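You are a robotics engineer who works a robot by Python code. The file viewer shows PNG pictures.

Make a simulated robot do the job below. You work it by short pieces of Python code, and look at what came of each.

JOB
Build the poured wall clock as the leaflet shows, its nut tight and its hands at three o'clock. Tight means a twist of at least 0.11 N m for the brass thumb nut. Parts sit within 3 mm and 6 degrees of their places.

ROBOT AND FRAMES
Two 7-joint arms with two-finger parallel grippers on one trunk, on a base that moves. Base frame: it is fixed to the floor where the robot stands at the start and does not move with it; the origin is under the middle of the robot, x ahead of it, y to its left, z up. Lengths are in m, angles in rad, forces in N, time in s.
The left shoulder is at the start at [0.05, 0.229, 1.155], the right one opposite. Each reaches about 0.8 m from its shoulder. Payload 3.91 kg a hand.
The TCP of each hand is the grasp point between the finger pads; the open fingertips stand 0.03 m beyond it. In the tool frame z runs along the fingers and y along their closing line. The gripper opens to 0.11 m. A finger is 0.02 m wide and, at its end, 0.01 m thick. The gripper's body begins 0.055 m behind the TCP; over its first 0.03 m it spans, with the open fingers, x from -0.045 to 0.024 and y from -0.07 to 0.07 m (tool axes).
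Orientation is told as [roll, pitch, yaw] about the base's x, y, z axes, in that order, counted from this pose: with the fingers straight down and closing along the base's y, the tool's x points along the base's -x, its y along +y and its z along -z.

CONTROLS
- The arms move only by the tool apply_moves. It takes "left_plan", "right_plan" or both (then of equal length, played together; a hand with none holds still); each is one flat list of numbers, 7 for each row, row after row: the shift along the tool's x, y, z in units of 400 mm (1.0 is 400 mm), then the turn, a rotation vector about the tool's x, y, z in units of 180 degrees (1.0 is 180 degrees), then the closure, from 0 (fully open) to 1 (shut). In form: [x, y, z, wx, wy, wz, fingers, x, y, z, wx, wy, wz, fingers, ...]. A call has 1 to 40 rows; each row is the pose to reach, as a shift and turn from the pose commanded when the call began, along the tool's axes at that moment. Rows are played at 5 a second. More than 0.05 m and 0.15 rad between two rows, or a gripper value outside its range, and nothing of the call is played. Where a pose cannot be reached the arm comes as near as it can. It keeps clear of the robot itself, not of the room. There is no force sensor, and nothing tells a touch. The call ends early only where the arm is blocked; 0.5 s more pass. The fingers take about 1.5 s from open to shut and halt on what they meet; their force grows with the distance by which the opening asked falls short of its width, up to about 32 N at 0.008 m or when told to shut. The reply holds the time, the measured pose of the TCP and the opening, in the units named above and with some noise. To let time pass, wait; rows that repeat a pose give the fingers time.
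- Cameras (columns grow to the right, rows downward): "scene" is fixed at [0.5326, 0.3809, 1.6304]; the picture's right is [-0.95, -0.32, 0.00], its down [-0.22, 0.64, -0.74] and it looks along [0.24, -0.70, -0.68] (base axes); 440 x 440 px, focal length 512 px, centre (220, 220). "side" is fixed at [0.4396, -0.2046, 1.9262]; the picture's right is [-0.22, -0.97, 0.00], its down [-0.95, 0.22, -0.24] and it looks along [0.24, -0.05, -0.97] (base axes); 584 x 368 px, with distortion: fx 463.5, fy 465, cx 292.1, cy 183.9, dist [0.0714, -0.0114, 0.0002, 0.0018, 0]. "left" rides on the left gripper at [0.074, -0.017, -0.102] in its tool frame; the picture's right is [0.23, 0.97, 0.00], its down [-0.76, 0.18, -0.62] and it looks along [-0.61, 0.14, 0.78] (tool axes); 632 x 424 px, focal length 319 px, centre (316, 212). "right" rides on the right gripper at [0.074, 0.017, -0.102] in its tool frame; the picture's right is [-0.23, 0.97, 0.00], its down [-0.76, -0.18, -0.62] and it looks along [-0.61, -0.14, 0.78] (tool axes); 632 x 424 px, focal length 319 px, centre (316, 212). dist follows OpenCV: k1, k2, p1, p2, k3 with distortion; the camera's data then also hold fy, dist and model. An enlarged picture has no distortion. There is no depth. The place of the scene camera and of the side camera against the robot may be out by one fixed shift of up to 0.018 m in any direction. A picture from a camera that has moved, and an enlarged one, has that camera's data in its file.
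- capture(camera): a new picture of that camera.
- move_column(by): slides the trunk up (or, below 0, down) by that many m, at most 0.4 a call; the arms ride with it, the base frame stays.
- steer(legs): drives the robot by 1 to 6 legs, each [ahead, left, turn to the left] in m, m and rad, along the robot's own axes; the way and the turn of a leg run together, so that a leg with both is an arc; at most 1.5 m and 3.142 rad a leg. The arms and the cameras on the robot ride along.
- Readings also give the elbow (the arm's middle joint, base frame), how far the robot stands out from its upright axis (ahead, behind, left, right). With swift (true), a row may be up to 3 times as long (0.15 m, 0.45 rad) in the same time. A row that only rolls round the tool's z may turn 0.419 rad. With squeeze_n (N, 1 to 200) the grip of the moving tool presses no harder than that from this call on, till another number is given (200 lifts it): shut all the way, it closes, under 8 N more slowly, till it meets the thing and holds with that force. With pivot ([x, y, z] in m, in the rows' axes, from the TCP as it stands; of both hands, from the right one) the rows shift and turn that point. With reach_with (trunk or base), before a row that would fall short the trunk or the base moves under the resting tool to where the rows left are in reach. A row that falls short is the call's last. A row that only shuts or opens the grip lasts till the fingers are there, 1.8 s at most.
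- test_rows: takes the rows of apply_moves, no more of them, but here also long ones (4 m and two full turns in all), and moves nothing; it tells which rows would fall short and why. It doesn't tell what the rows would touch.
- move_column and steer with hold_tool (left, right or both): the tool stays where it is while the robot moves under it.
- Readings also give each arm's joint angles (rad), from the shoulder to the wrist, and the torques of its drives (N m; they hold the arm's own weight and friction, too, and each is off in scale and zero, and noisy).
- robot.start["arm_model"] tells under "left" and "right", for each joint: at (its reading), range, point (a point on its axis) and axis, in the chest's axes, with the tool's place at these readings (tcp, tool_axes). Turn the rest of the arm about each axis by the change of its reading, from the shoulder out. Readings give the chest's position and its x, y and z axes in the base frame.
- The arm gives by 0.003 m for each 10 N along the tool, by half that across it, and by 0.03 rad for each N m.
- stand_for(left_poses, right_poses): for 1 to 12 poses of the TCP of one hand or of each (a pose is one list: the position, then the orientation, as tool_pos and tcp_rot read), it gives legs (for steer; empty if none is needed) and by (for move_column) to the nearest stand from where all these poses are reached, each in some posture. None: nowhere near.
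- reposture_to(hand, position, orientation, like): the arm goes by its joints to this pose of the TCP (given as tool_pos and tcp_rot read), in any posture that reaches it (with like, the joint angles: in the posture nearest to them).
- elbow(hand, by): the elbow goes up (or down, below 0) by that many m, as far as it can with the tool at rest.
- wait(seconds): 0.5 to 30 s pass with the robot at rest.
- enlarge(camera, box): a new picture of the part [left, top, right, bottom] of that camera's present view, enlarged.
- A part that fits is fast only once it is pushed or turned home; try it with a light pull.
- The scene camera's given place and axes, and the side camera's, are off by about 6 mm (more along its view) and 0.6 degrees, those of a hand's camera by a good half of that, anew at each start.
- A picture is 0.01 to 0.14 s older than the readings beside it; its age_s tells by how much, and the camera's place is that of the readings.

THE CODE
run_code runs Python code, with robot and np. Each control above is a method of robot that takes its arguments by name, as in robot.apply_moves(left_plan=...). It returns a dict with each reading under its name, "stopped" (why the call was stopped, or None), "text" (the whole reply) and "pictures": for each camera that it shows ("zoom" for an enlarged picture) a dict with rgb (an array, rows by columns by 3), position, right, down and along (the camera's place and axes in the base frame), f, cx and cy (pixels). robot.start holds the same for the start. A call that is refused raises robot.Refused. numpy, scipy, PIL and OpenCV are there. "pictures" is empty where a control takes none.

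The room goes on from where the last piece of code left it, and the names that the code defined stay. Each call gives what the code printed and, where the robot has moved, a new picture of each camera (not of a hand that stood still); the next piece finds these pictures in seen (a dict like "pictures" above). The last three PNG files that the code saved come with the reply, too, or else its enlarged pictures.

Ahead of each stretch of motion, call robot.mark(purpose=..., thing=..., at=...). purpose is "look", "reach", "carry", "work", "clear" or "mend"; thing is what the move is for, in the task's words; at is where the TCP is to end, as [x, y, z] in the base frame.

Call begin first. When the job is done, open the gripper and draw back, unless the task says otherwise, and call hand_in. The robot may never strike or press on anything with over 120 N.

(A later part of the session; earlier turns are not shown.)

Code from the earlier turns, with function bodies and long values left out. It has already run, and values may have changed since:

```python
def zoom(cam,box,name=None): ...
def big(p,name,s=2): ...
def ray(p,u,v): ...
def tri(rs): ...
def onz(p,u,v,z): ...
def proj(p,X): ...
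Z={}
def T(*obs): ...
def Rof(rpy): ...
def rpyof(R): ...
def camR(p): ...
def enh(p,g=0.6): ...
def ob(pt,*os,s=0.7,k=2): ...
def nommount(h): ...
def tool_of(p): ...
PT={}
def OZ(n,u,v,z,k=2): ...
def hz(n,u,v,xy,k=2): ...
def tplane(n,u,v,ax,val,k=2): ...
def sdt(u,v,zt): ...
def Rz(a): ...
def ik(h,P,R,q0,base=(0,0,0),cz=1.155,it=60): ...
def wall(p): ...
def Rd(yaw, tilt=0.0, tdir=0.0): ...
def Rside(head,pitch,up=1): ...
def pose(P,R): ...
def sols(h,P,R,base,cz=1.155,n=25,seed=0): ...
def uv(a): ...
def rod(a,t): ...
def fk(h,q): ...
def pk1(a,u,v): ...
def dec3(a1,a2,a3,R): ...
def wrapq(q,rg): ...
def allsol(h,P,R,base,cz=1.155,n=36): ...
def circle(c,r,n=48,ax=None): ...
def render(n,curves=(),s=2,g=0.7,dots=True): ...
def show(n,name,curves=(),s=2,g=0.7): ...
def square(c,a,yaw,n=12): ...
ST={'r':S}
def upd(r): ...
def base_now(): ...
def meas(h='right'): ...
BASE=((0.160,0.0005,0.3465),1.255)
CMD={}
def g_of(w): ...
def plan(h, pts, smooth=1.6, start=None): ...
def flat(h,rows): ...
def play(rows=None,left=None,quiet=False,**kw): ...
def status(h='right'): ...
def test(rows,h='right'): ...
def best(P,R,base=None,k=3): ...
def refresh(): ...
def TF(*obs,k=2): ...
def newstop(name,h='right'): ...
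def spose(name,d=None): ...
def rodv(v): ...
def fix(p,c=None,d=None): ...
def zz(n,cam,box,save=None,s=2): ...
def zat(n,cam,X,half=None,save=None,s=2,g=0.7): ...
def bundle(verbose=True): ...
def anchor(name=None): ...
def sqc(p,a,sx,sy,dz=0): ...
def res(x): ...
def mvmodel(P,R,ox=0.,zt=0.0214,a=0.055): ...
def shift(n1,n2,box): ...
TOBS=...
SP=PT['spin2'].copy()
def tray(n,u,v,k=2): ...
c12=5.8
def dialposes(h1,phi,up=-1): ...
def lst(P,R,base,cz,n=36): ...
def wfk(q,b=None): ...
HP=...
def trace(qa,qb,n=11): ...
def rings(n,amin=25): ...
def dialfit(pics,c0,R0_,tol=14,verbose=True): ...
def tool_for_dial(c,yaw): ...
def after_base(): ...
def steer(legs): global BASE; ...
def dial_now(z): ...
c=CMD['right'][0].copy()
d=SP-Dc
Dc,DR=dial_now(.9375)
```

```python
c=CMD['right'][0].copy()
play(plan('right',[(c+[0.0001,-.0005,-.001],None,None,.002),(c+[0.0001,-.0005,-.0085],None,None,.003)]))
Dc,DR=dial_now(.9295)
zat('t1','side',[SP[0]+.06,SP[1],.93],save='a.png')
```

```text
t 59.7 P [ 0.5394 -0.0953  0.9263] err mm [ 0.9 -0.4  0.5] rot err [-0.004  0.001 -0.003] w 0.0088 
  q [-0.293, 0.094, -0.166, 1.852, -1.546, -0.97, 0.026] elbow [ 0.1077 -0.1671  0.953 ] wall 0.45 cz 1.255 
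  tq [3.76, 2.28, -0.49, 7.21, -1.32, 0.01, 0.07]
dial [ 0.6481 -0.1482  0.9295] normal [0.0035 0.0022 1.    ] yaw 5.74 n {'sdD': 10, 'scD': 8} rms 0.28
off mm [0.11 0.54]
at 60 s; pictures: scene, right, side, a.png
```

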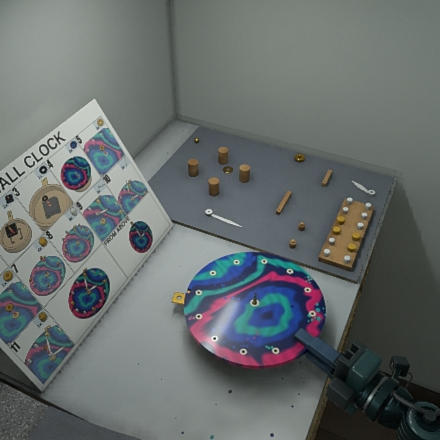

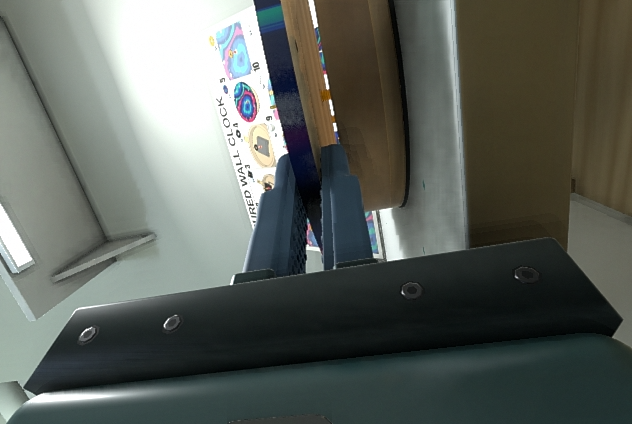

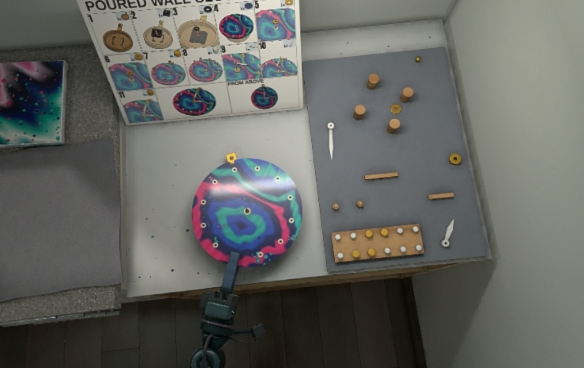

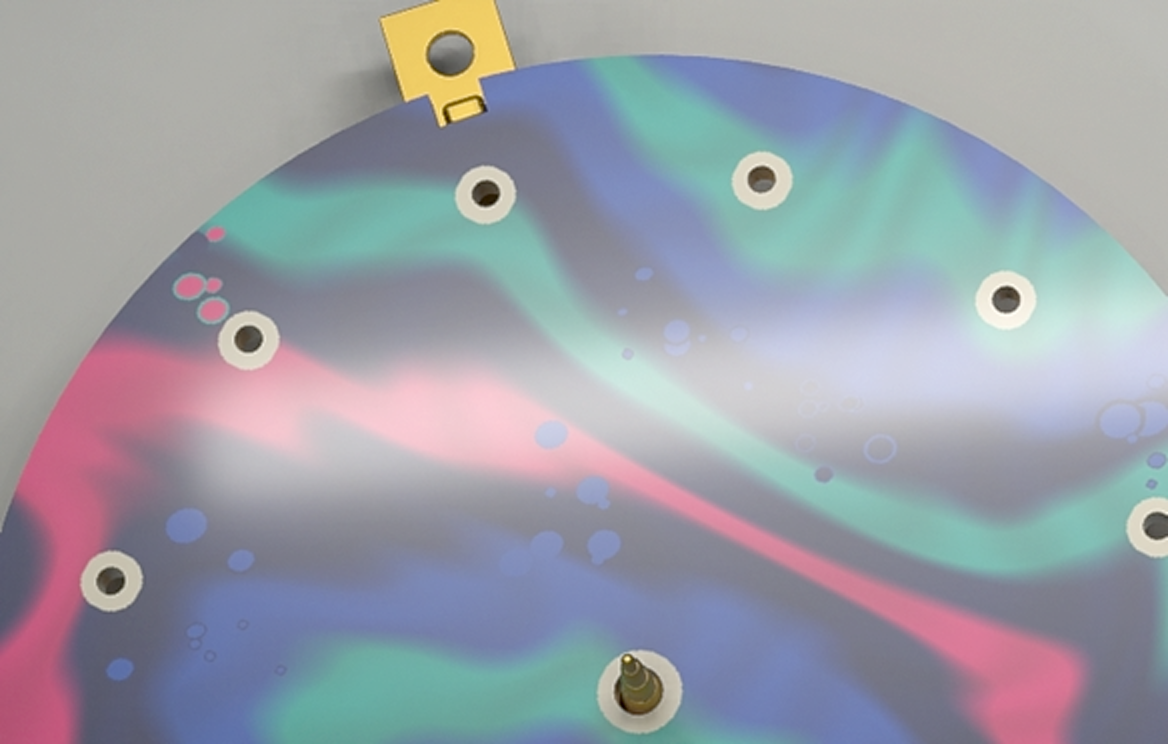

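```python
c=CMD['right'][0].copy()
play(plan('right',[(c+[0,-.0002,-.0085],None,None,.003)]))
Dc,DR=dial_now(.921)
newstop('s20');zz('t3','right',[250,20,520,200],'c.png')
zat('sdW','side',[.86,-.55,.9],half=60,save='a.png');zat('scW','scene',[.86,-.55,.9],half=37,save='b.png')
```

```text
t 61.5 P [ 0.5385 -0.096   0.9171] err mm [-0.  -0.9 -0.2] rot err [-0.005 -0.003 -0.003] w 0.0088 
  q [-0.288, 0.096, -0.171, 1.817, -1.569, -0.979, 0.066] elbow [ 0.1103 -0.1667  0.954 ] wall 0.451 cz 1.255 
  tq [3.21, 1.1, -1.01, 6.83, -1.11, 0.07, 0.06]
dial [ 0.6476 -0.1482  0.921 ] normal [0.0002 0.0026 1.    ] yaw 5.6 n {'sdD': 10, 'scD': 8} rms 0.29
off mm [-0.41  0.51]
at 62 s; pictures: scene, right, side, c.png, a.png, b.png
```

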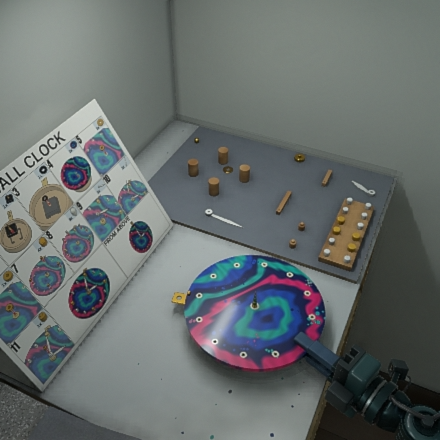

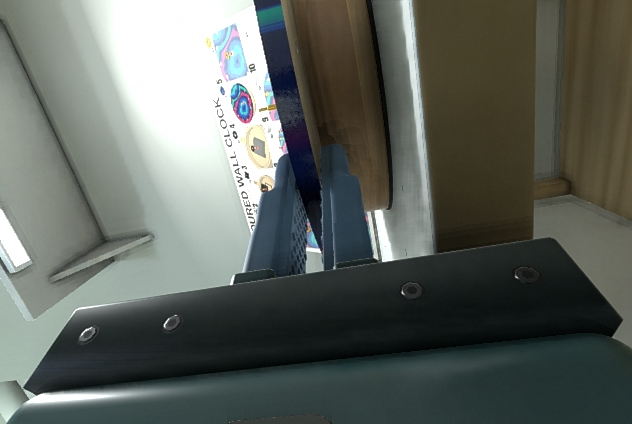

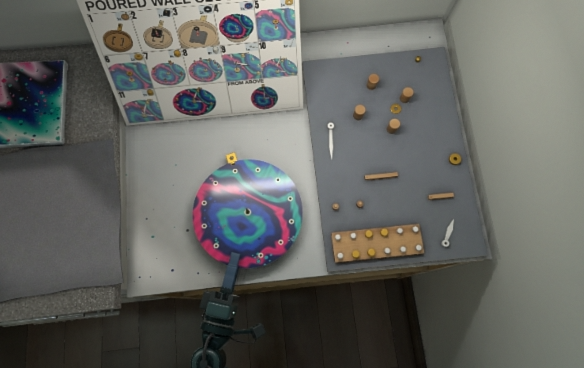

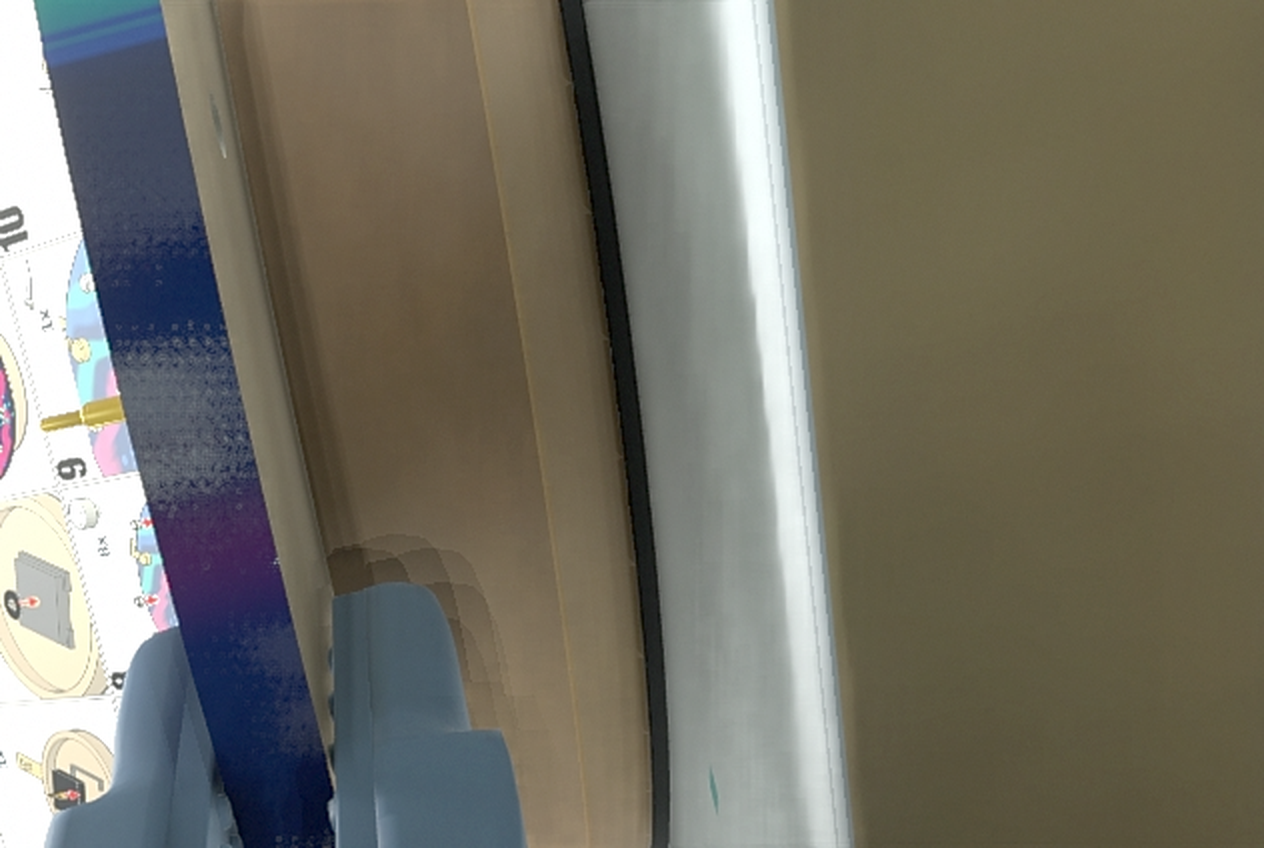

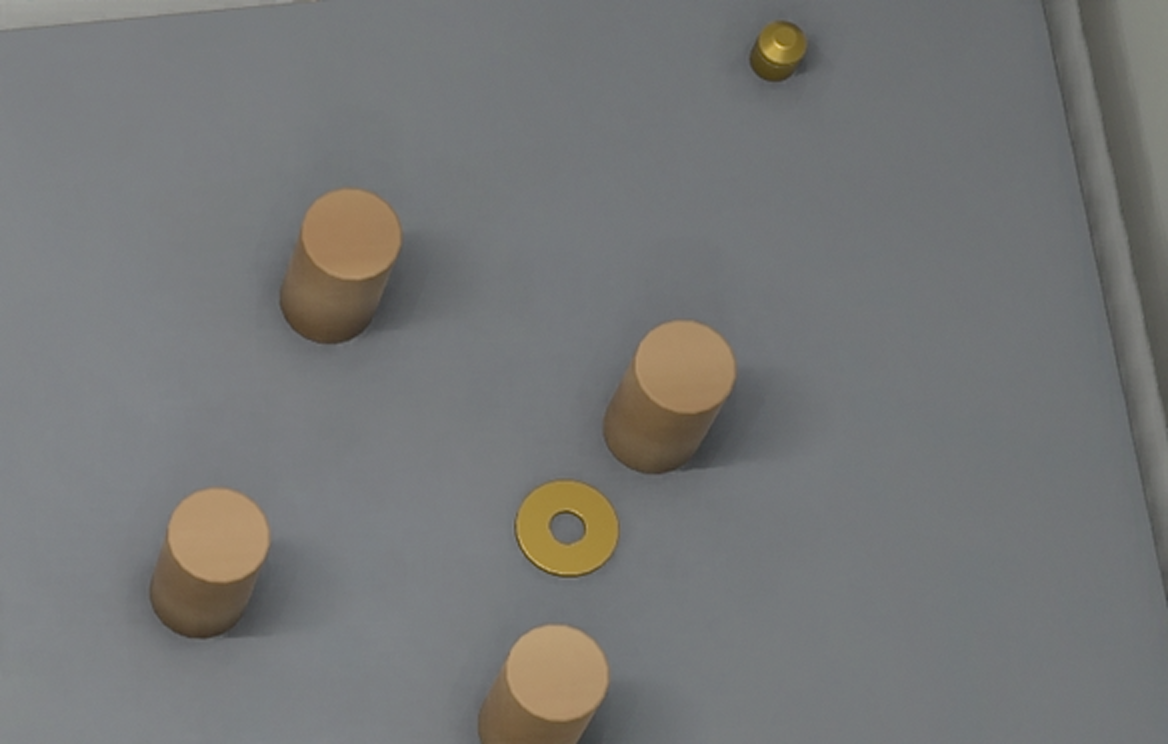

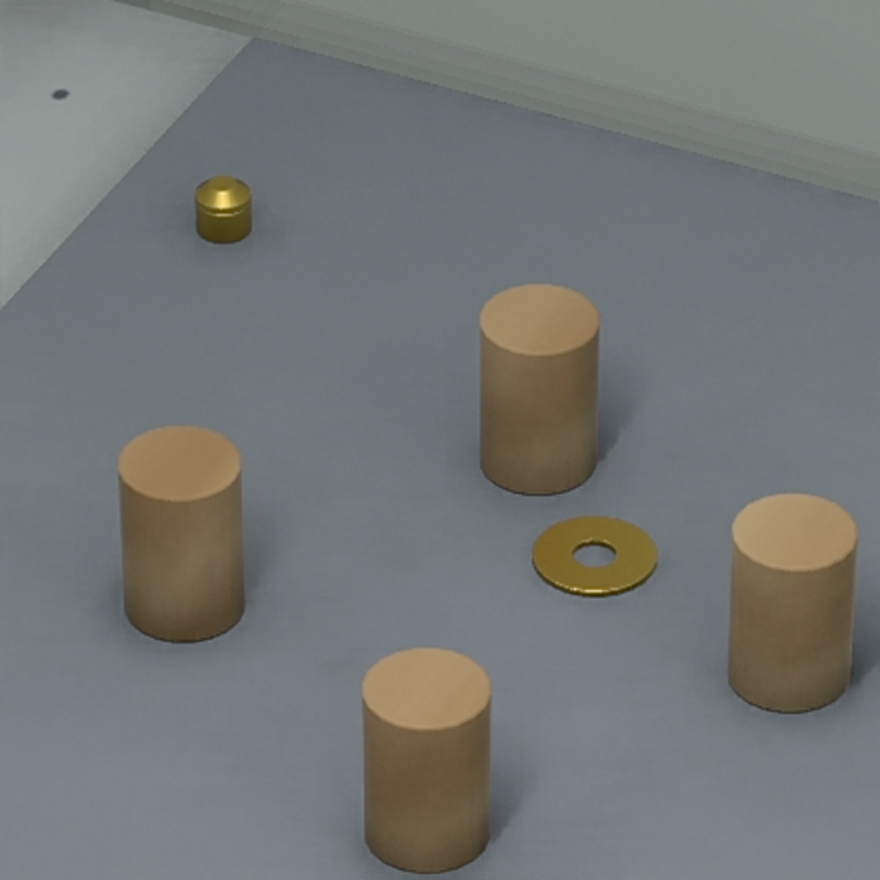

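```python
c=CMD['right']
robot.mark(purpose='clear',thing='poured dial',at=list(map(float,c[0]-0.045*c[1][:,2])))
rows=[(c[0],c[1],g_of(0.02))]
rows+=plan('right',[(c[0]-0.043*c[1][:,2],None,None,.015),(c[0]-0.046*c[1][:,2]+[0,0,.10],None,0.04,.035)],start=rows[-1]);test(rows);play(rows)
Dc,DR=dial_now(.921)
for n,a,b in [('bw',(567,527),(595,553)),('postA',(351,234),(180,462)),('postB',(685,366),(540,318)),('postC',(218,535),(427,688)),('postD',(557,672),(794,531)),('cap',(784,37),(223,184))]:
    ob(n,('sdW',*a),('scW',*b),s=.6);PT[n],e=TF(('sdW',*a),('scW',*b));print(n,PT[n],e)
BW=PT['bw']
for n in 'ABCD': d=PT['post'+n]-BW;print(n,np.linalg.norm(d[:2]),np.degrees(np.arctan2(d[1],d[0])))
print(np.linalg.norm(OZ('scW',533,555,BW[2])-OZ('scW',657,555,BW[2])),np.linalg.norm(OZ('scW',196,200,.898)-OZ('scW',252,200,.898)),hz('scW',224,229,PT['cap'][:2]),hz('scW',790,672,PT['postD'][:2]))
```

```text
every row is in reach
t 64.4 P [ 0.4981 -0.0764  1.0178] err mm [ 1.3 -0.8  0.4] rot err [ 0.001 -0.003 -0.003] w 0.0401 
  q [-0.374, 0.04, -0.246, 2.201, -1.473, -1.037, -0.297] elbow [ 0.0814 -0.156   0.9629] wall 0.458 cz 1.2555 
  tq [1.01, 0.96, -1.24, 6.04, -0.75, 0.3, 0.07]
dial [ 0.6476 -0.1482  0.921 ] normal [0.001  0.0007 1.    ] yaw 5.58 n {'sdD': 10, 'scD': 9} rms 0.28
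off mm [-0.41  0.47]
bw [ 0.8243 -0.5377  0.8899] [0.0001, 0.0001]
postA [ 0.8953 -0.4966  0.9235] [0.0, 0.0]
postB [ 0.8453 -0.565   0.9234] [0.0001, 0.0001]
postC [ 0.8271 -0.4464  0.9234] [0.0001, 0.0001]
postD [ 0.7772 -0.5149  0.9231] [0.0, 0.0]
cap [ 0.935  -0.6216  0.8997] [0.0001, 0.0001]
A 0.08207229170539125 30.061656757403668
B 0.03444526265613236 -52.426399681390905
C 0.09127869795007325 88.20746499758977
D 0.052230343849645686 154.19058445756247
0.02459530625688234 0.011812809588825583 [ 0.935  -0.6216  0.8882] [ 0.7768 -0.515   0.889 ]
at 64 s; pictures: scene, right, side, 216_zoom.png, 217_zoom.png
```

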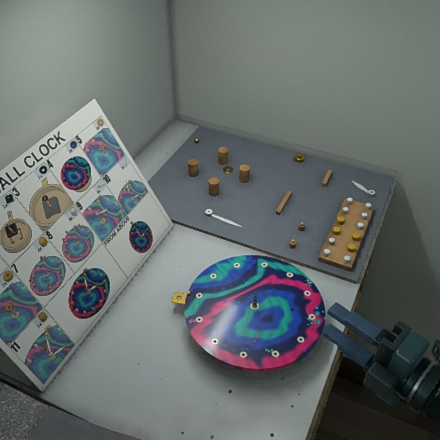

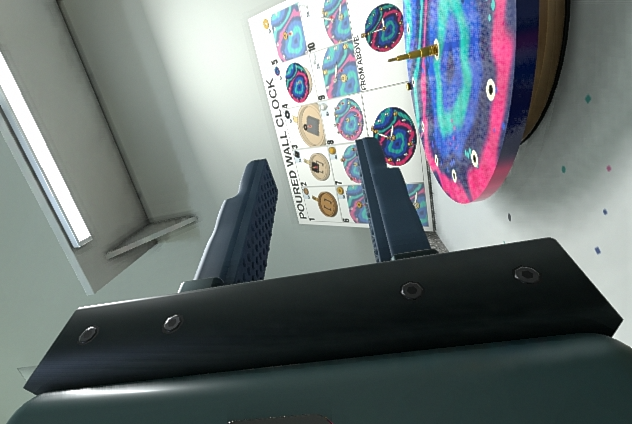

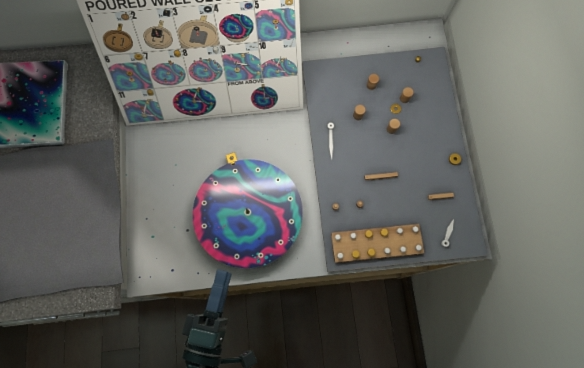

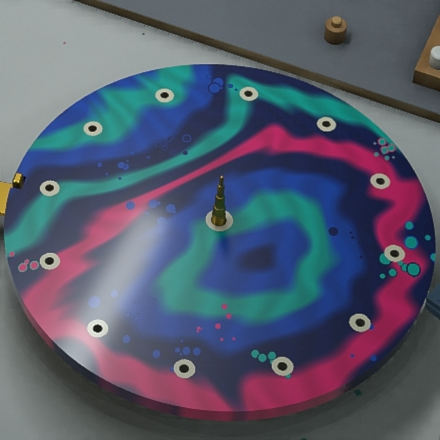

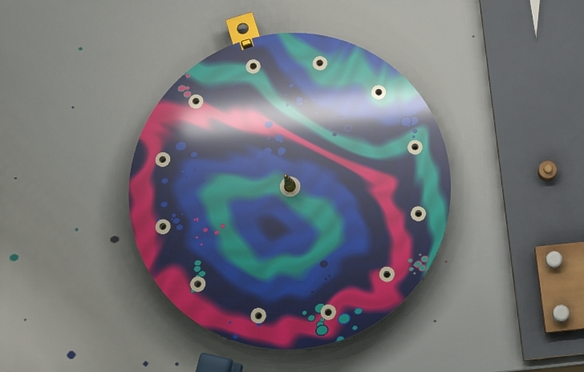

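```python
B2=((0.175,-0.06,0.45),1.19)
def okb(P,R,b,k=3):
    s=allsol('right',np.array(P),R,b[0],b[1]);s=[o for o in s if o[1][5]>0 and o[1][4]<0 and o[1][2]<0.3]
    return s[:k]
for nm,P,R in [('washer',[.8243,-.5377,.918],Rd(-52)),('whover',[.8243,-.5377,1.0],Rd(-52)),('nut',[.673,-.634,.92],Rd(-97,12,-97)),('pegN0',[.5146,-.325,.93],Rd(-96)),('pegN0h',[.5146,-.325,.97],Rd(-96)),('hole6',[.551,-.158,.955],Rd(-60)),('hole9',[.638,-.051,.955],Rd(-60)),('spin',[.648,-.148,.99],Rd(-52))]:
    for cz in (1.19,1.27):
        s=okb(P,R,(B2[0],cz),1);print(nm,cz,[(round(o[0],2),np.round(o[1],2).tolist(),np.round(o[2],2).tolist()) for o in s])
qt=okb([.8243,-.5377,1.0],Rd(-52),B2,1)[0][1]
Pt,Rt,_=wfk(qt);print(Pt,rpyof(Rt));trace(np.array(ST['r']['right_joint angles']),qt)
```

```text
washer 1.19 [(0.58, [1.2, 1.29, -1.35, 0.67, -1.53, 1.41, -2.42], [0.54, -0.46, 1.16])]
washer 1.27 [(0.37, [0.81, 1.03, -0.43, 0.4, -2.12, 1.4, -2.58], [0.55, -0.42, 1.17])]
whover 1.19 [(0.49, [1.77, 1.33, -1.89, 0.74, -1.45, 1.52, -2.39], [0.53, -0.47, 1.2])]
whover 1.27 [(0.59, [1.21, 1.29, -1.36, 0.67, -1.53, 1.41, -2.42], [0.54, -0.46, 1.24])]
nut 1.19 [(0.73, [0.95, 1.83, -1.47, 1.31, -1.5, 1.14, -1.48], [0.41, -0.54, 1.23])]
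nut 1.27 [(0.86, [0.26, 1.71, -1.14, 1.19, -1.29, 0.85, -1.51], [0.46, -0.52, 1.3])]
pegN0 1.19 []
pegN0 1.27 [(0.11, [-0.68, 2.27, -0.54, 2.4, -2.56, 0.35, 0.59], [0.55, -0.41, 1.41])]
pegN0h 1.19 []
pegN0h 1.27 [(0.04, [1.99, 2.14, -2.36, 2.47, -2.05, 1.49, -0.58], [0.31, -0.55, 1.19])]
hole6 1.19 [(0.09, [1.43, 1.27, -1.61, 2.43, -1.73, 1.49, -0.48], [0.55, -0.46, 1.17])]
hole6 1.27 [(0.18, [0.84, 1.2, -1.28, 2.33, -2.03, 1.46, -0.53], [0.53, -0.46, 1.19])]
hole9 1.19 [(0.56, [1.68, 0.84, -1.86, 1.95, -1.57, 1.35, -0.54], [0.61, -0.34, 1.21])]
hole9 1.27 [(0.64, [1.36, 0.82, -1.71, 1.88, -1.8, 1.33, -0.55], [0.61, -0.34, 1.22])]
spin 1.19 [(0.43, [1.51, 1.18, -1.53, 2.08, -1.6, 1.57, -0.88], [0.56, -0.44, 1.18])]
spin 1.27 [(0.47, [1.06, 1.14, -1.27, 2.04, -1.83, 1.51, -0.91], [0.56, -0.43, 1.2])]
[ 0.6376 -0.4604  1.0651] [-0.     -0.     -1.0099]
0.0 [ 0.497 -0.076  1.017] z [ 0.9  -0.43  0.  ] y [ 0. -0. -1.] low 0.963 wall hand/wrist/elbow 0.524 0.647 0.457 wrist [0.33 0.01 1.02] elb [ 0.08 -0.16  0.96]
0.1 [0.544 0.043 1.044] z [0.98 0.01 0.18] y [ 0.18 -0.3  -0.94] low 0.964 wall hand/wrist/elbow 0.595 0.688 0.453 wrist [0.36 0.04 1.01] elb [ 0.15 -0.17  0.95]
0.2 [0.556 0.144 1.052] z [0.87 0.42 0.27] y [ 0.48 -0.54 -0.69] low 0.966 wall hand/wrist/elbow 0.663 0.714 0.45 wrist [0.39 0.06 1.  ] elb [ 0.22 -0.18  0.96]
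0.3 [0.559 0.208 1.029] z [0.65 0.74 0.19] y [ 0.75 -0.59 -0.28] low 0.968 wall hand/wrist/elbow 0.727 0.723 0.444 wrist [0.44 0.07 0.99] elb [ 0.29 -0.2   0.98]
0.4 [0.577 0.219 0.984] z [ 0.45  0.89 -0.04] y [ 0.88 -0.44  0.17] low 0.937 wall hand/wrist/elbow 0.757 0.712 0.434 wrist [0.49 0.05 0.99] elb [ 0.35 -0.21  1.02]
0.5 [0.621 0.175 0.939] z [ 0.35  0.87 -0.34] y [ 0.85 -0.15  0.5 ] low 0.899 wall hand/wrist/elbow 0.73 0.679 0.42 wrist [0.55 0.01 1.  ] elb [ 0.39 -0.23  1.07]
0.6 [0.681 0.079 0.918] z [ 0.33  0.7  -0.63] y [0.77 0.19 0.61] low 0.867 wall hand/wrist/elbow 0.645 0.623 0.4 wrist [ 0.62 -0.05  1.04] elb [ 0.41 -0.25  1.12]
0.7 [ 0.732 -0.054  0.932] z [ 0.33  0.45 -0.83] y [0.72 0.45 0.53] low 0.881 wall hand/wrist/elbow 0.533 0.545 0.374 wrist [ 0.67 -0.14  1.09] elb [ 0.42 -0.28  1.17]
0.8 [ 0.748 -0.205  0.974] z [ 0.29  0.19 -0.94] y [0.74 0.58 0.35] low 0.93 wall hand/wrist/elbow 0.41 0.447 0.345 wrist [ 0.69 -0.24  1.15] elb [ 0.41 -0.31  1.22]
0.9 [ 0.714 -0.347  1.025] z [ 0.17  0.02 -0.99] y [0.8  0.59 0.15] low 0.988 wall hand/wrist/elbow 0.285 0.336 0.314 wrist [ 0.68 -0.35  1.21] elb [ 0.38 -0.34  1.25]
1.0 [ 0.638 -0.46   1.065] z [-0. -0. -1.] y [0.85 0.53 0.  ] low 1.035 wall hand/wrist/elbow 0.17 0.222 0.283 wrist [ 0.64 -0.46  1.26] elb [ 0.35 -0.36  1.27]
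at 64 s; pictures: none, as the robot has not moved
```

```python
B2=((0.172,-0.105,0.58),1.255)
qt=okb([.8243,-.5377,1.03],Rd(-52),B2,1)[0][1];Pt,Rt,_=wfk(qt);print(qt,Pt,rpyof(Rt))
for via,Rv in [([.58,-.30,1.08],Rside(10,0,-1)),([.58,-.25,1.08],Rside(20,25,-1)),([.60,-.22,1.1],Rside(30,10,-1))]:
    rows=plan('right',[(via,Rv,None,.045),(Pt,Rt,None,.045)]);print(len(rows),end=' ');test(rows)
rows=plan('right',[(Pt,Rt,None,.045)]);print(len(rows),end=' ');test(rows)
```

```text
[-0.3017  1.7417 -0.157   0.9929 -1.1675  1.2865 -2.2777] [ 0.5757 -0.4901  1.0301] [-0.     -0.     -1.1399]
29 every row is in reach
31 every row is in reach
32 every row is in reach
21 every row is in reach
at 64 s; pictures: scene, side
```

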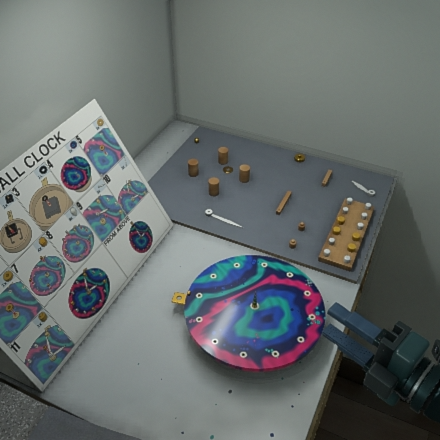

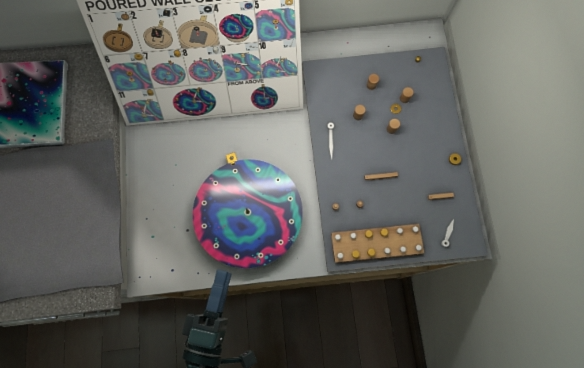

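```python
def clear(rows):
    lo=min((P+HP@R.T)[:,2].min() for P,R,g in rows);wl=min(min(map(wall,P+HP@R.T)) for P,R,g in rows);wz=min((P-0.19*R[:,2])[2] for P,R,g in rows);ww=min(wall(P-0.19*R[:,2]) for P,R,g in rows)
    print('lowest',round(lo,3),'wall',round(wl,3),'wrist z',round(wz,3),'wrist wall',round(ww,3));return lo,wl
rows=plan('right',[(Pt,Rt,0.036,.045)]);lo,wl=clear(rows)
assert lo>0.94 and wl>0.05
robot.mark(purpose='reach',thing='brass washer',at=[float(BW[0]),float(BW[1]),0.918])
play(rows)
def leg_to(b):
    x,y,th=BASE[0];d=Rz(-th)@np.array([b[0]-x,b[1]-y,0]);dt=b[2]-th
    v=Rz(-dt/2)@d/np.sinc(dt/2/np.pi);return [float(v[0]),float(v[1]),float(dt)]
print(leg_to(B2[0]))
```

```text
lowest 0.964 wall 0.133 wrist z 1.021 wrist wall 0.186
t 69.6 P [ 0.5745 -0.4917  1.0292] err mm [-1.2 -1.6 -0.9] rot err [-0.004  0.002 -0.002] w 0.0366 
  q [1.093, 0.641, 1.232, 1.0, -0.888, -1.838, 0.014] elbow [ 0.434  -0.231   1.1493] wall 0.426 cz 1.2555 
  tq [9.37, 7.11, -4.92, 3.57, 0.19, 0.05, 0.11]
[0.03436071305340573, -0.225797532198816, 0.23234817578648825]
at 70 s; pictures: scene, right, side
```

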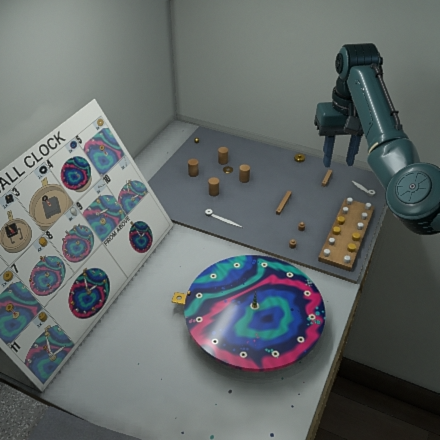

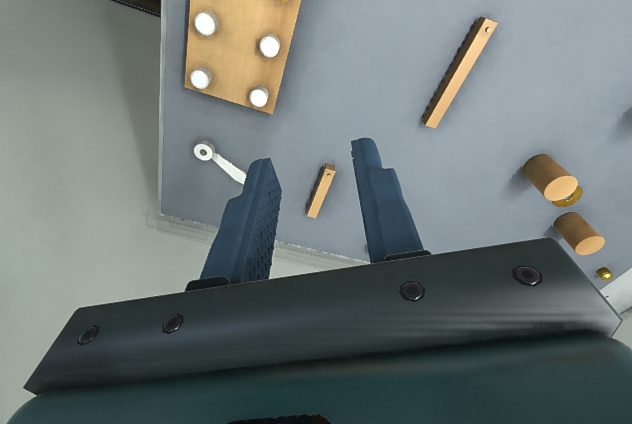

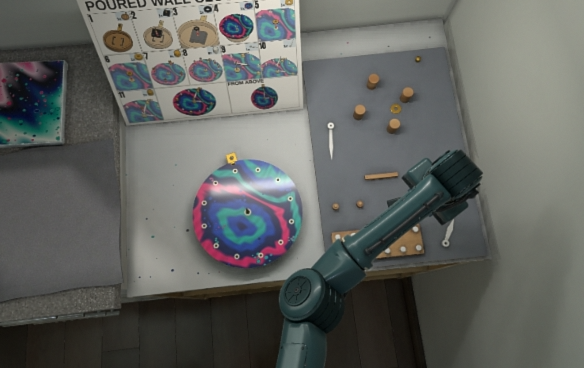

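```python
steer([leg_to(B2[0])])
Rw=Rd(-52)
rows=plan('right',[([BW[0],BW[1],0.98],Rw,0.034,.03),([BW[0],BW[1],0.932],None,None,.02)]);test(rows)
rows2=rows+plan('right',[([BW[0],BW[1],0.918],None,None,.03),([BW[0],BW[1],1.0],None,None,.04),([SP[0],SP[1],1.0],None,None,.045),([SP[0],SP[1],.95],None,None,.045)],start=rows[-1]);test(rows2)
newstop('s21');zz('t3','right',[150,0,550,270],'a.png')
```

```text
((0.1734, -0.10935, np.float64(0.5785720609805767)), 1.2552) [0.365, 0.295, 0.602, 0.765]
t 72.3 P [ 0.8242 -0.5421  1.0307] err mm [-0.3 -0.5  0.6] rot err [-0.003 -0.001 -0.003] w 0.0366 
  q [1.094, 0.641, 1.232, 0.998, -0.888, -1.838, 0.014] elbow [ 0.6282 -0.3231  1.1526] wall 0.358 cz 1.2552 
  tq [8.76, 6.21, -4.88, 4.04, 0.16, -0.03, 0.02]
every row is in reach
every row is in reach
at 72 s; pictures: scene, right, left, side, a.png
```

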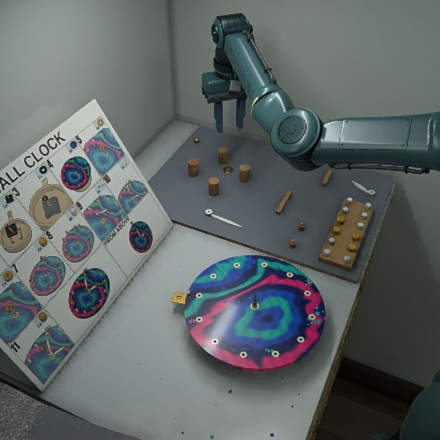

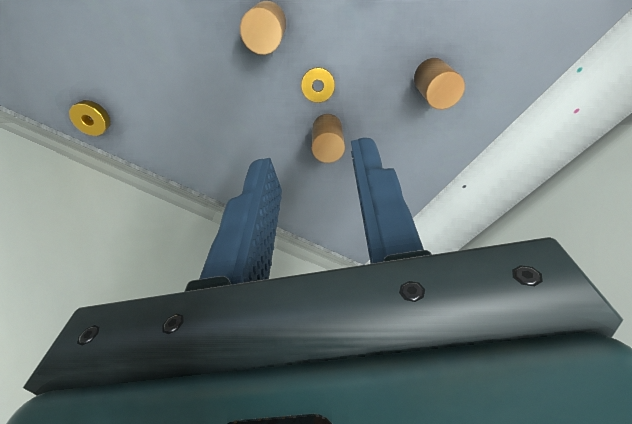

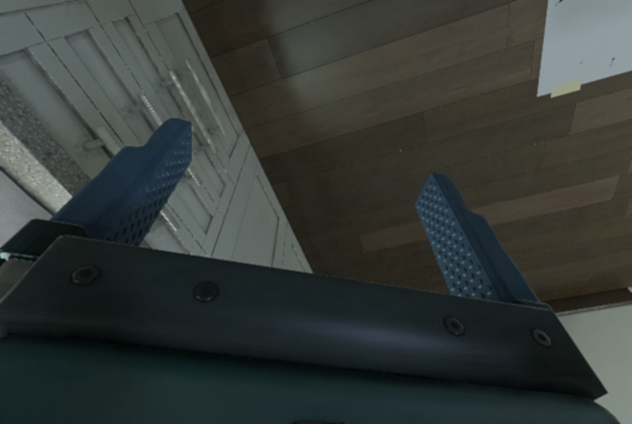

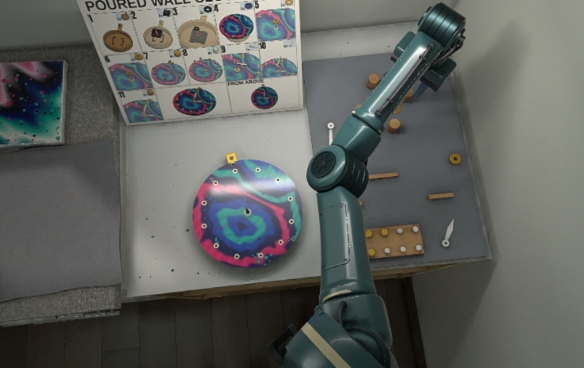

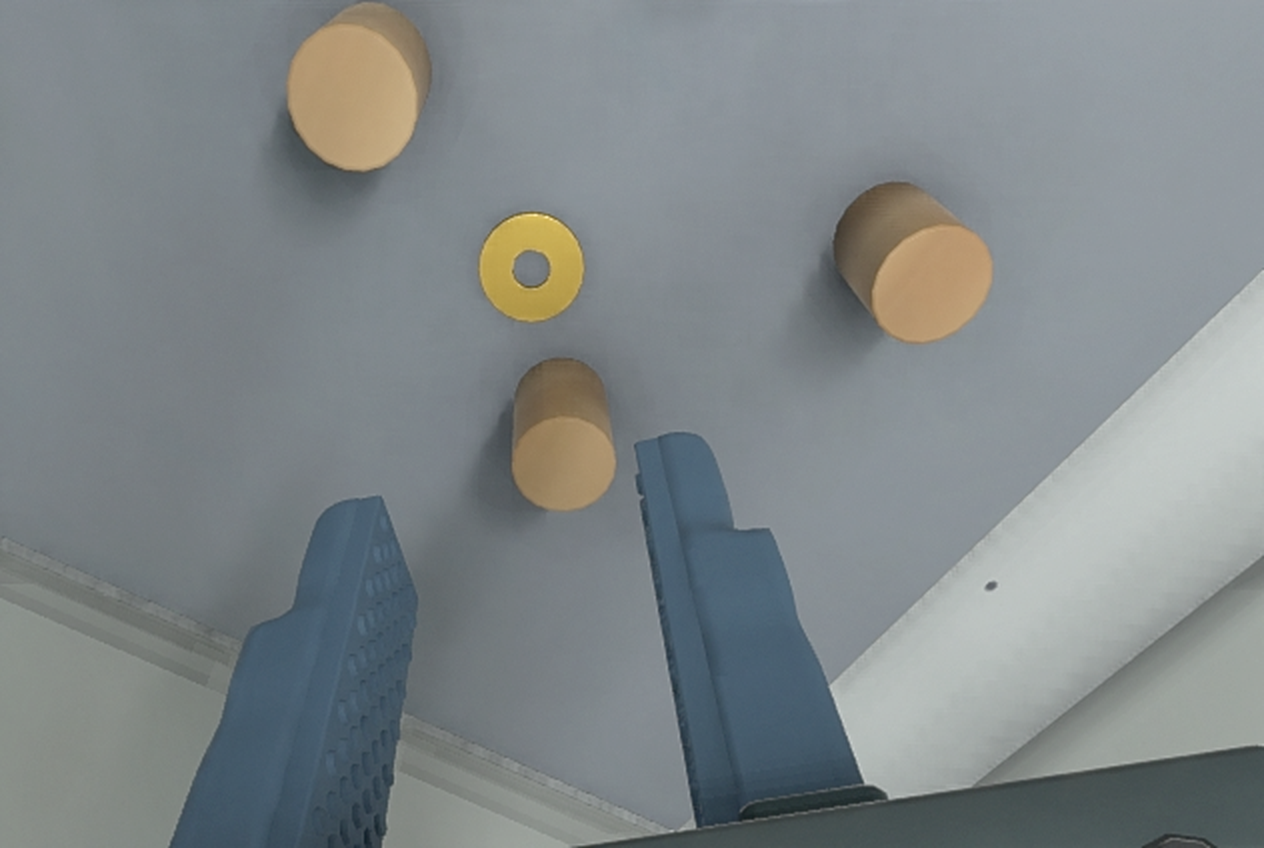

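```python
ob('bw',('t21',531,268),s=.7);ob('postB',('t21',563,463),s=.7);ob('postA',('t21',932,284),s=.7);ob('postD',('t21',353,96),s=1);Z['t21']=Z['t3']
play(plan('right',[([BW[0],BW[1],0.98],Rw,0.033,.03),([BW[0],BW[1],0.926],None,None,.018)]))
newstop('s22');zat('r22','right',BW,half=70,save='a.png',g=.6);zat('sc22','scene',BW,save='b.png',g=.6)
```

```text
t 74.7 P [ 0.8225 -0.5387  0.9259] err mm [-1.8 -1.  -0.1] rot err [-0.001  0.    -0.006] w 0.0337 
  q [0.923, 0.6, 1.381, 0.892, -0.806, -1.634, 0.079] elbow [ 0.6129 -0.3243  1.11  ] wall 0.355 cz 1.2552 
  tq [8.0, 8.04, -4.38, 4.37, 0.18, -0.07, 0.02]
at 75 s; pictures: scene, right, side, a.png, b.png
```

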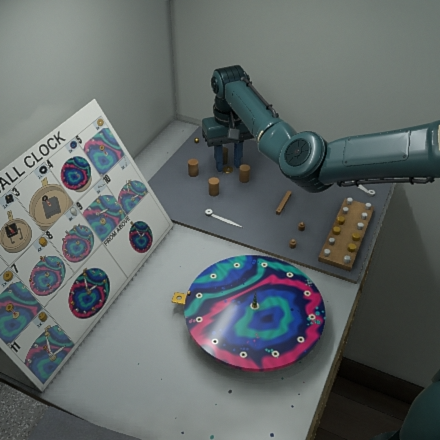

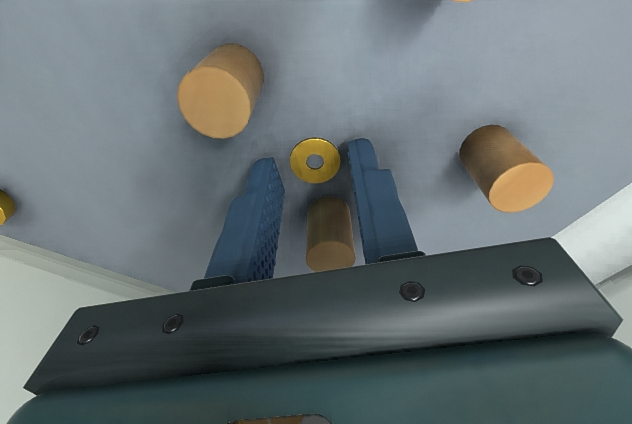

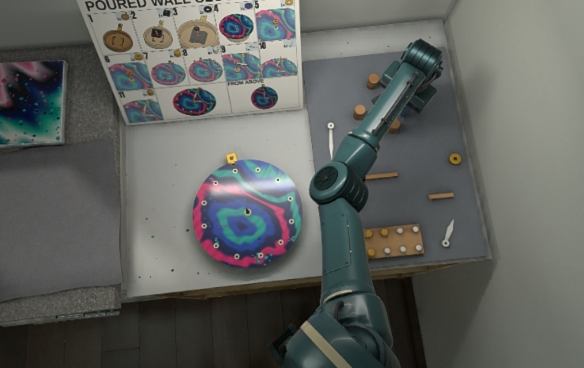

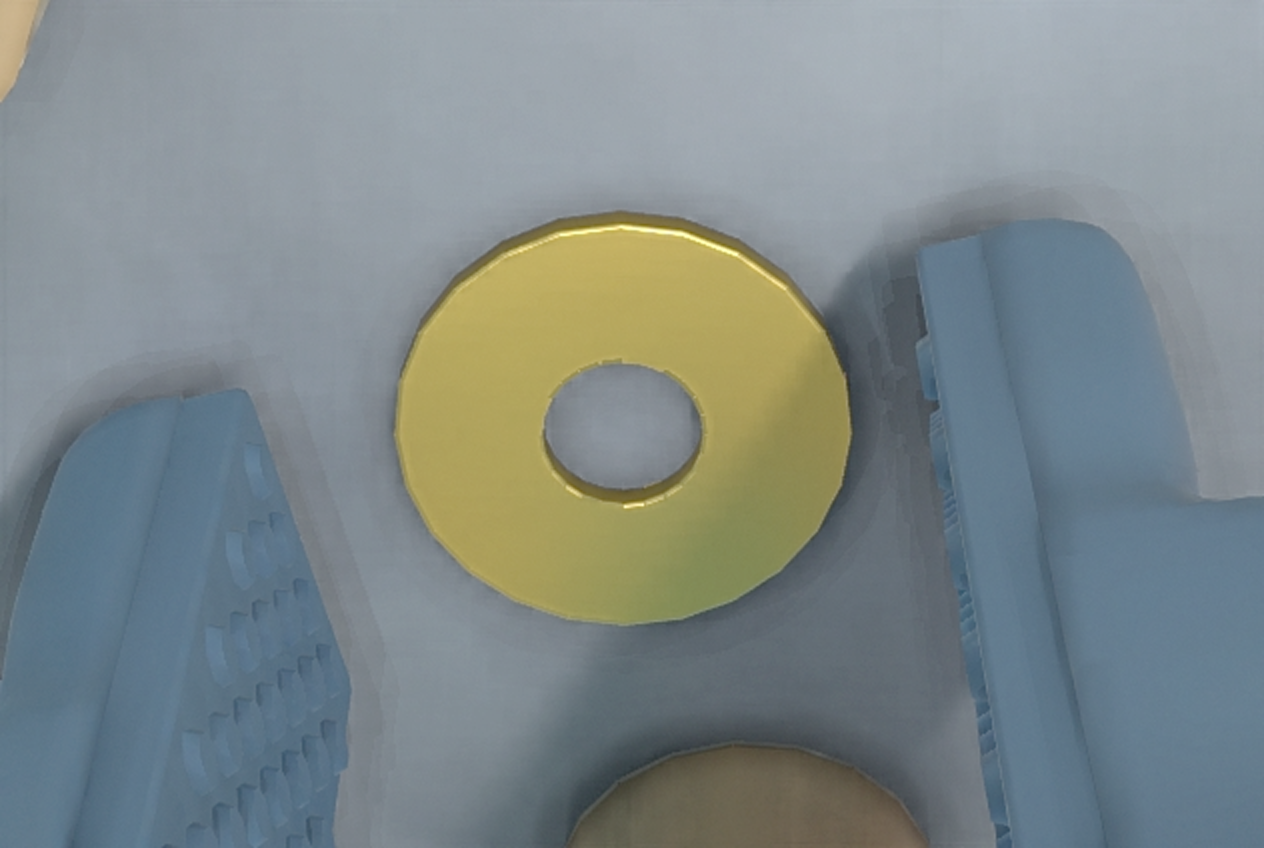

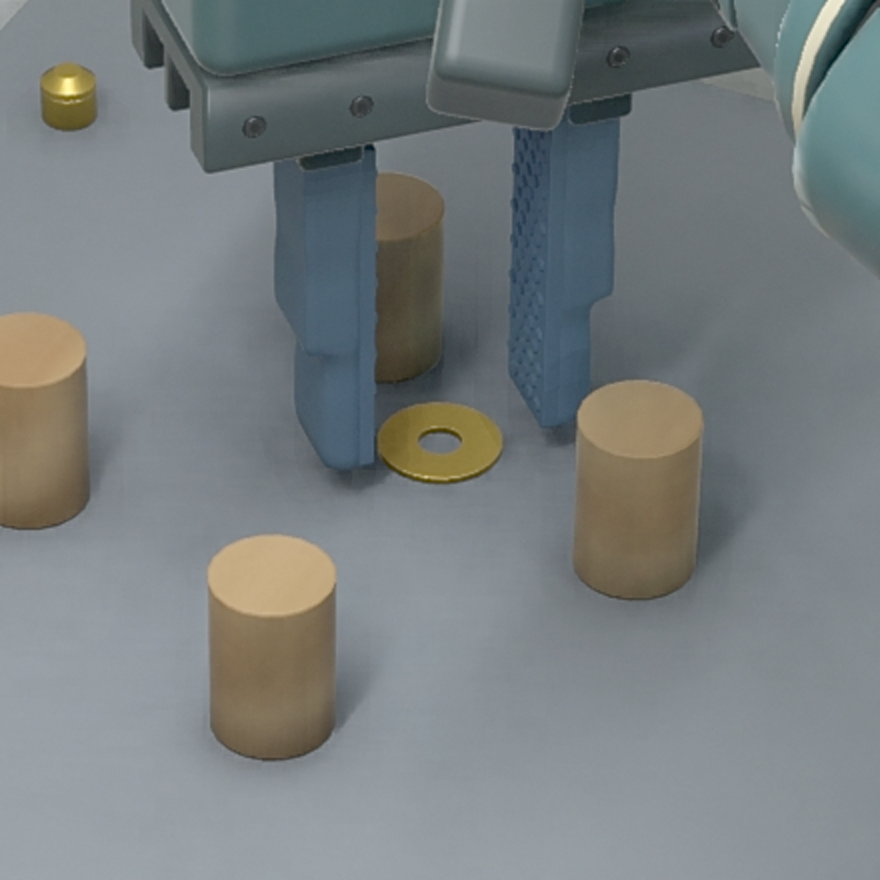

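```python
w=0.0335/2+.0005
TOBS+=[('r22','s22',(.01,-w,.03),245/2,387/2,2),('r22','s22',(-.01,-w,.03),353/2,690/2,2),('r22','s22',(.01,w,.03),917/2,248/2,2),
       ('sc22','s22',(-.01,-w,.03),509/2,373/2,1),('sc22','s22',(.01,-w,.03),543/2,429/2,1),('sc22','s22',(.01,w,.03),376/2,466/2,1)]
ob('bw',('r22',624,432),s=1)
zz('r22f','right',[160,20,580,290],'a.png')
bundle();P,R=spose('s22');BW=PT['bw'];print(P,rpyof(R),BW,R.T@(BW-P),CMD['right'][0])
print(np.linalg.norm(OZ('r22',396,428,BW[2])-OZ('r22',852,428,BW[2])))
e=OZ('r22',620,227,BW[2]);print(e,hz('r22',620,211,e[:2]))
for n in ['spin2','nut','cap','tab_0']: print(n,PT[n])
```

```text
l0 0.53; l1 0.31; r0 0.49; r1 0.15; r1a 0.67; r1b 0.22; r22 0.22; r8 0.04; r8b 0.28; sc1 0.27; sc8 0.27; sc9 0.24; scW 0.12; sc_case 0.2; sc_dial 0.38; sc_parts 0.55; sc_tab 0.35; sd9 0.25; sdW 0.31; sd_case 0.24; sd_dial 0.55; sd_parts 0.4; sd_tab 0.41; t21 0.42; 
fingers [ 0.2 -0.1  0.1 -0.8 -0.4  0.7 -0.  -0.2 -0.4  1.4 -1.9  0.   0.2  1.5  0.1 -0.1 -0.8 -0.8  0.3  1.5 -0.7 -0.2 -1.8 -0.  -1.3  0.3  0.2 -1.2  1.  -1.8  0.9
  0.5 -1.8 -0.6 -1.8 -0.2 -0.5  0.6  1.7 -0.9  0.3 -1.4  0.6  0.9 -1.6 -0.9 -0.7 -0.3 -0.5  0.5  0.3 -0.9]
{'scene': array([ 0.0027,  0.0088,  0.0013, -0.0022, -0.0005, -0.0034]), 'side': array([-0.0005,  0.0048,  0.0082,  0.0078, -0.0043, -0.0098]), 'left': array([ 0.001 , -0.0011,  0.0008,  0.0021,  0.001 , -0.0019]), 'right': array([ 0.0002, -0.0022, -0.0011, -0.0043,  0.0042, -0.0039])}
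{'s0left': array([ 0.0004,  0.0002,  0.0003, -0.0001,  0.    ,  0.0003]), 's0right': array([ 0.0003, -0.0001, -0.0003,  0.0001,  0.0002, -0.0002]), 's1': array([-0.0003, -0.0005,  0.    , -0.0004,  0.0001,  0.0002]), 's21': array([-0.0004, -0.0002,  0.0002, -0.    ,  0.0002,  0.0002]), 's22': array([ 0.0002,  0.0003, -0.0003,  0.    , -0.    , -0.    ]), 's8': array([-0.0002,  0.0003,  0.0001,  0.0001, -0.0002, -0.0003])}
[ 0.8239 -0.5375  0.9256] [-0.002  -0.0029 -0.913 ] [ 0.8243 -0.5377  0.8899] [-0.0004  0.0003  0.0357] [ 0.8243 -0.5377  0.926 ]
0.024689458086046556
[ 0.819  -0.5269  0.8899] [ 0.819  -0.5269  0.8881]
spin2 [ 0.648  -0.1487  0.9585]
nut [ 0.6739 -0.6334  0.8975]
cap [ 0.935  -0.6215  0.8998]
tab_0 [ 0.5521 -0.093   0.8797]
at 75 s; pictures: a.png
```

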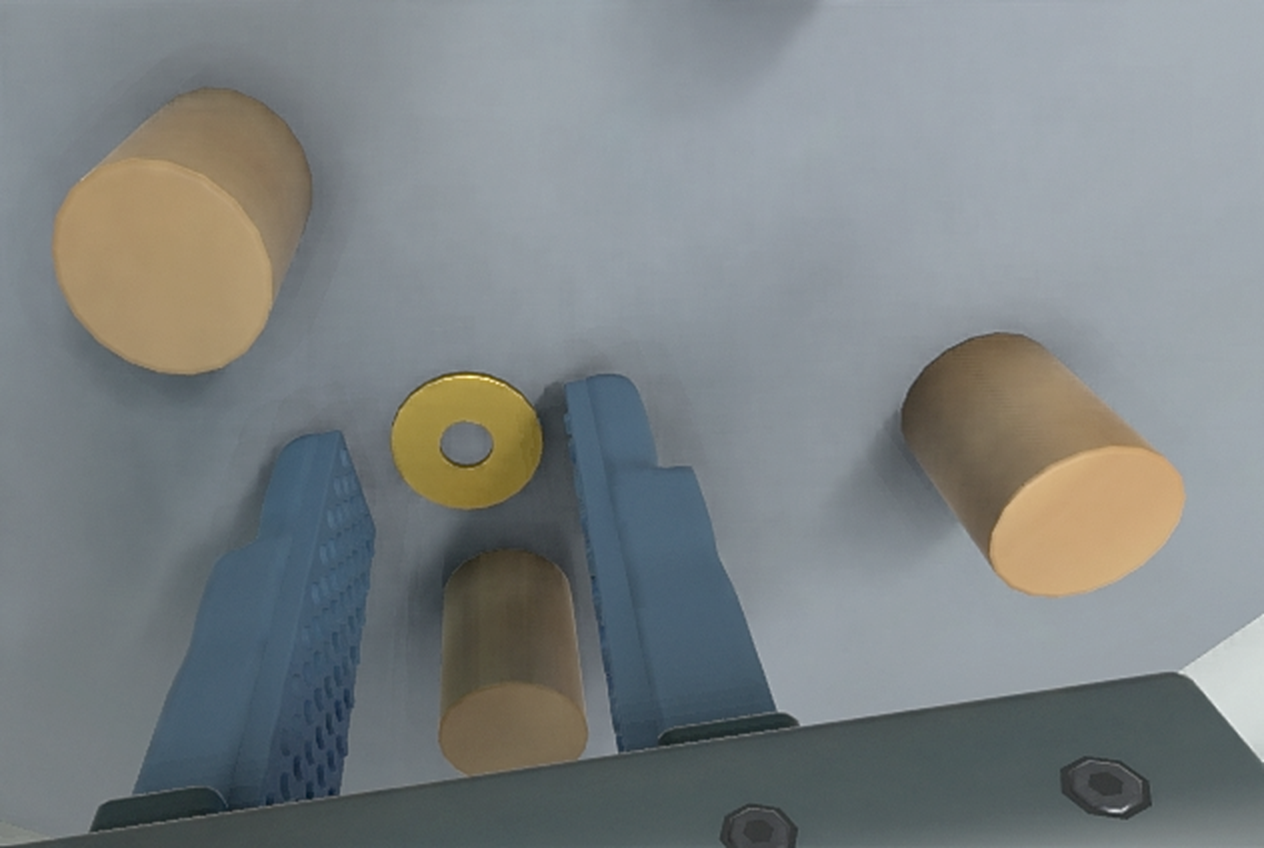

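```python
c=CMD['right'][0].copy()
rows=plan('right',[(c+[.0003,-.0002,-.0082],None,None,.004)]);rows+=[(rows[-1][0],rows[-1][1],1.0)]
play(rows,squeeze_n=14)
newstop('s23');zat('r23','right',BW,half=70,save='b.png',g=.6)
if 0.02<ST['r']['right_grip_width']<0.027:
    robot.mark(purpose='carry',thing='brass washer',at=[SP[0],SP[1],0.952])
    play(plan('right',[(CMD['right'][0]+[0,0,.018],None,None,.008)]))
newstop('s24');zat('r24','right',spose('s24')[0]-[0,0,.029],half=70,save='a.png',g=.6)
```

```text
t 76.7 P [ 0.8237 -0.5384  0.9196] err mm [-0.9 -0.5  1.8] rot err [-0.    -0.001 -0.006] w 0.0228 
  q [0.913, 0.606, 1.391, 0.869, -0.799, -1.614, 0.087] elbow [ 0.6075 -0.3265  1.1103] wall 0.352 cz 1.2553 
  tq [7.35, 7.4, -4.03, 3.84, 0.1, -0.04, 0.06]
t 77.8 P [ 0.8241 -0.5384  0.9366] err mm [-0.5 -0.5  0.8] rot err [-0.    -0.001 -0.004] w 0.0228 
  q [0.935, 0.602, 1.367, 0.909, -0.806, -1.658, 0.072] elbow [ 0.6141 -0.3244  1.1133] wall 0.355 cz 1.2552 
  tq [8.9, 8.72, -4.62, 4.05, 0.1, -0.11, 0.04]
at 78 s; pictures: scene, right, side, b.png, a.png
```

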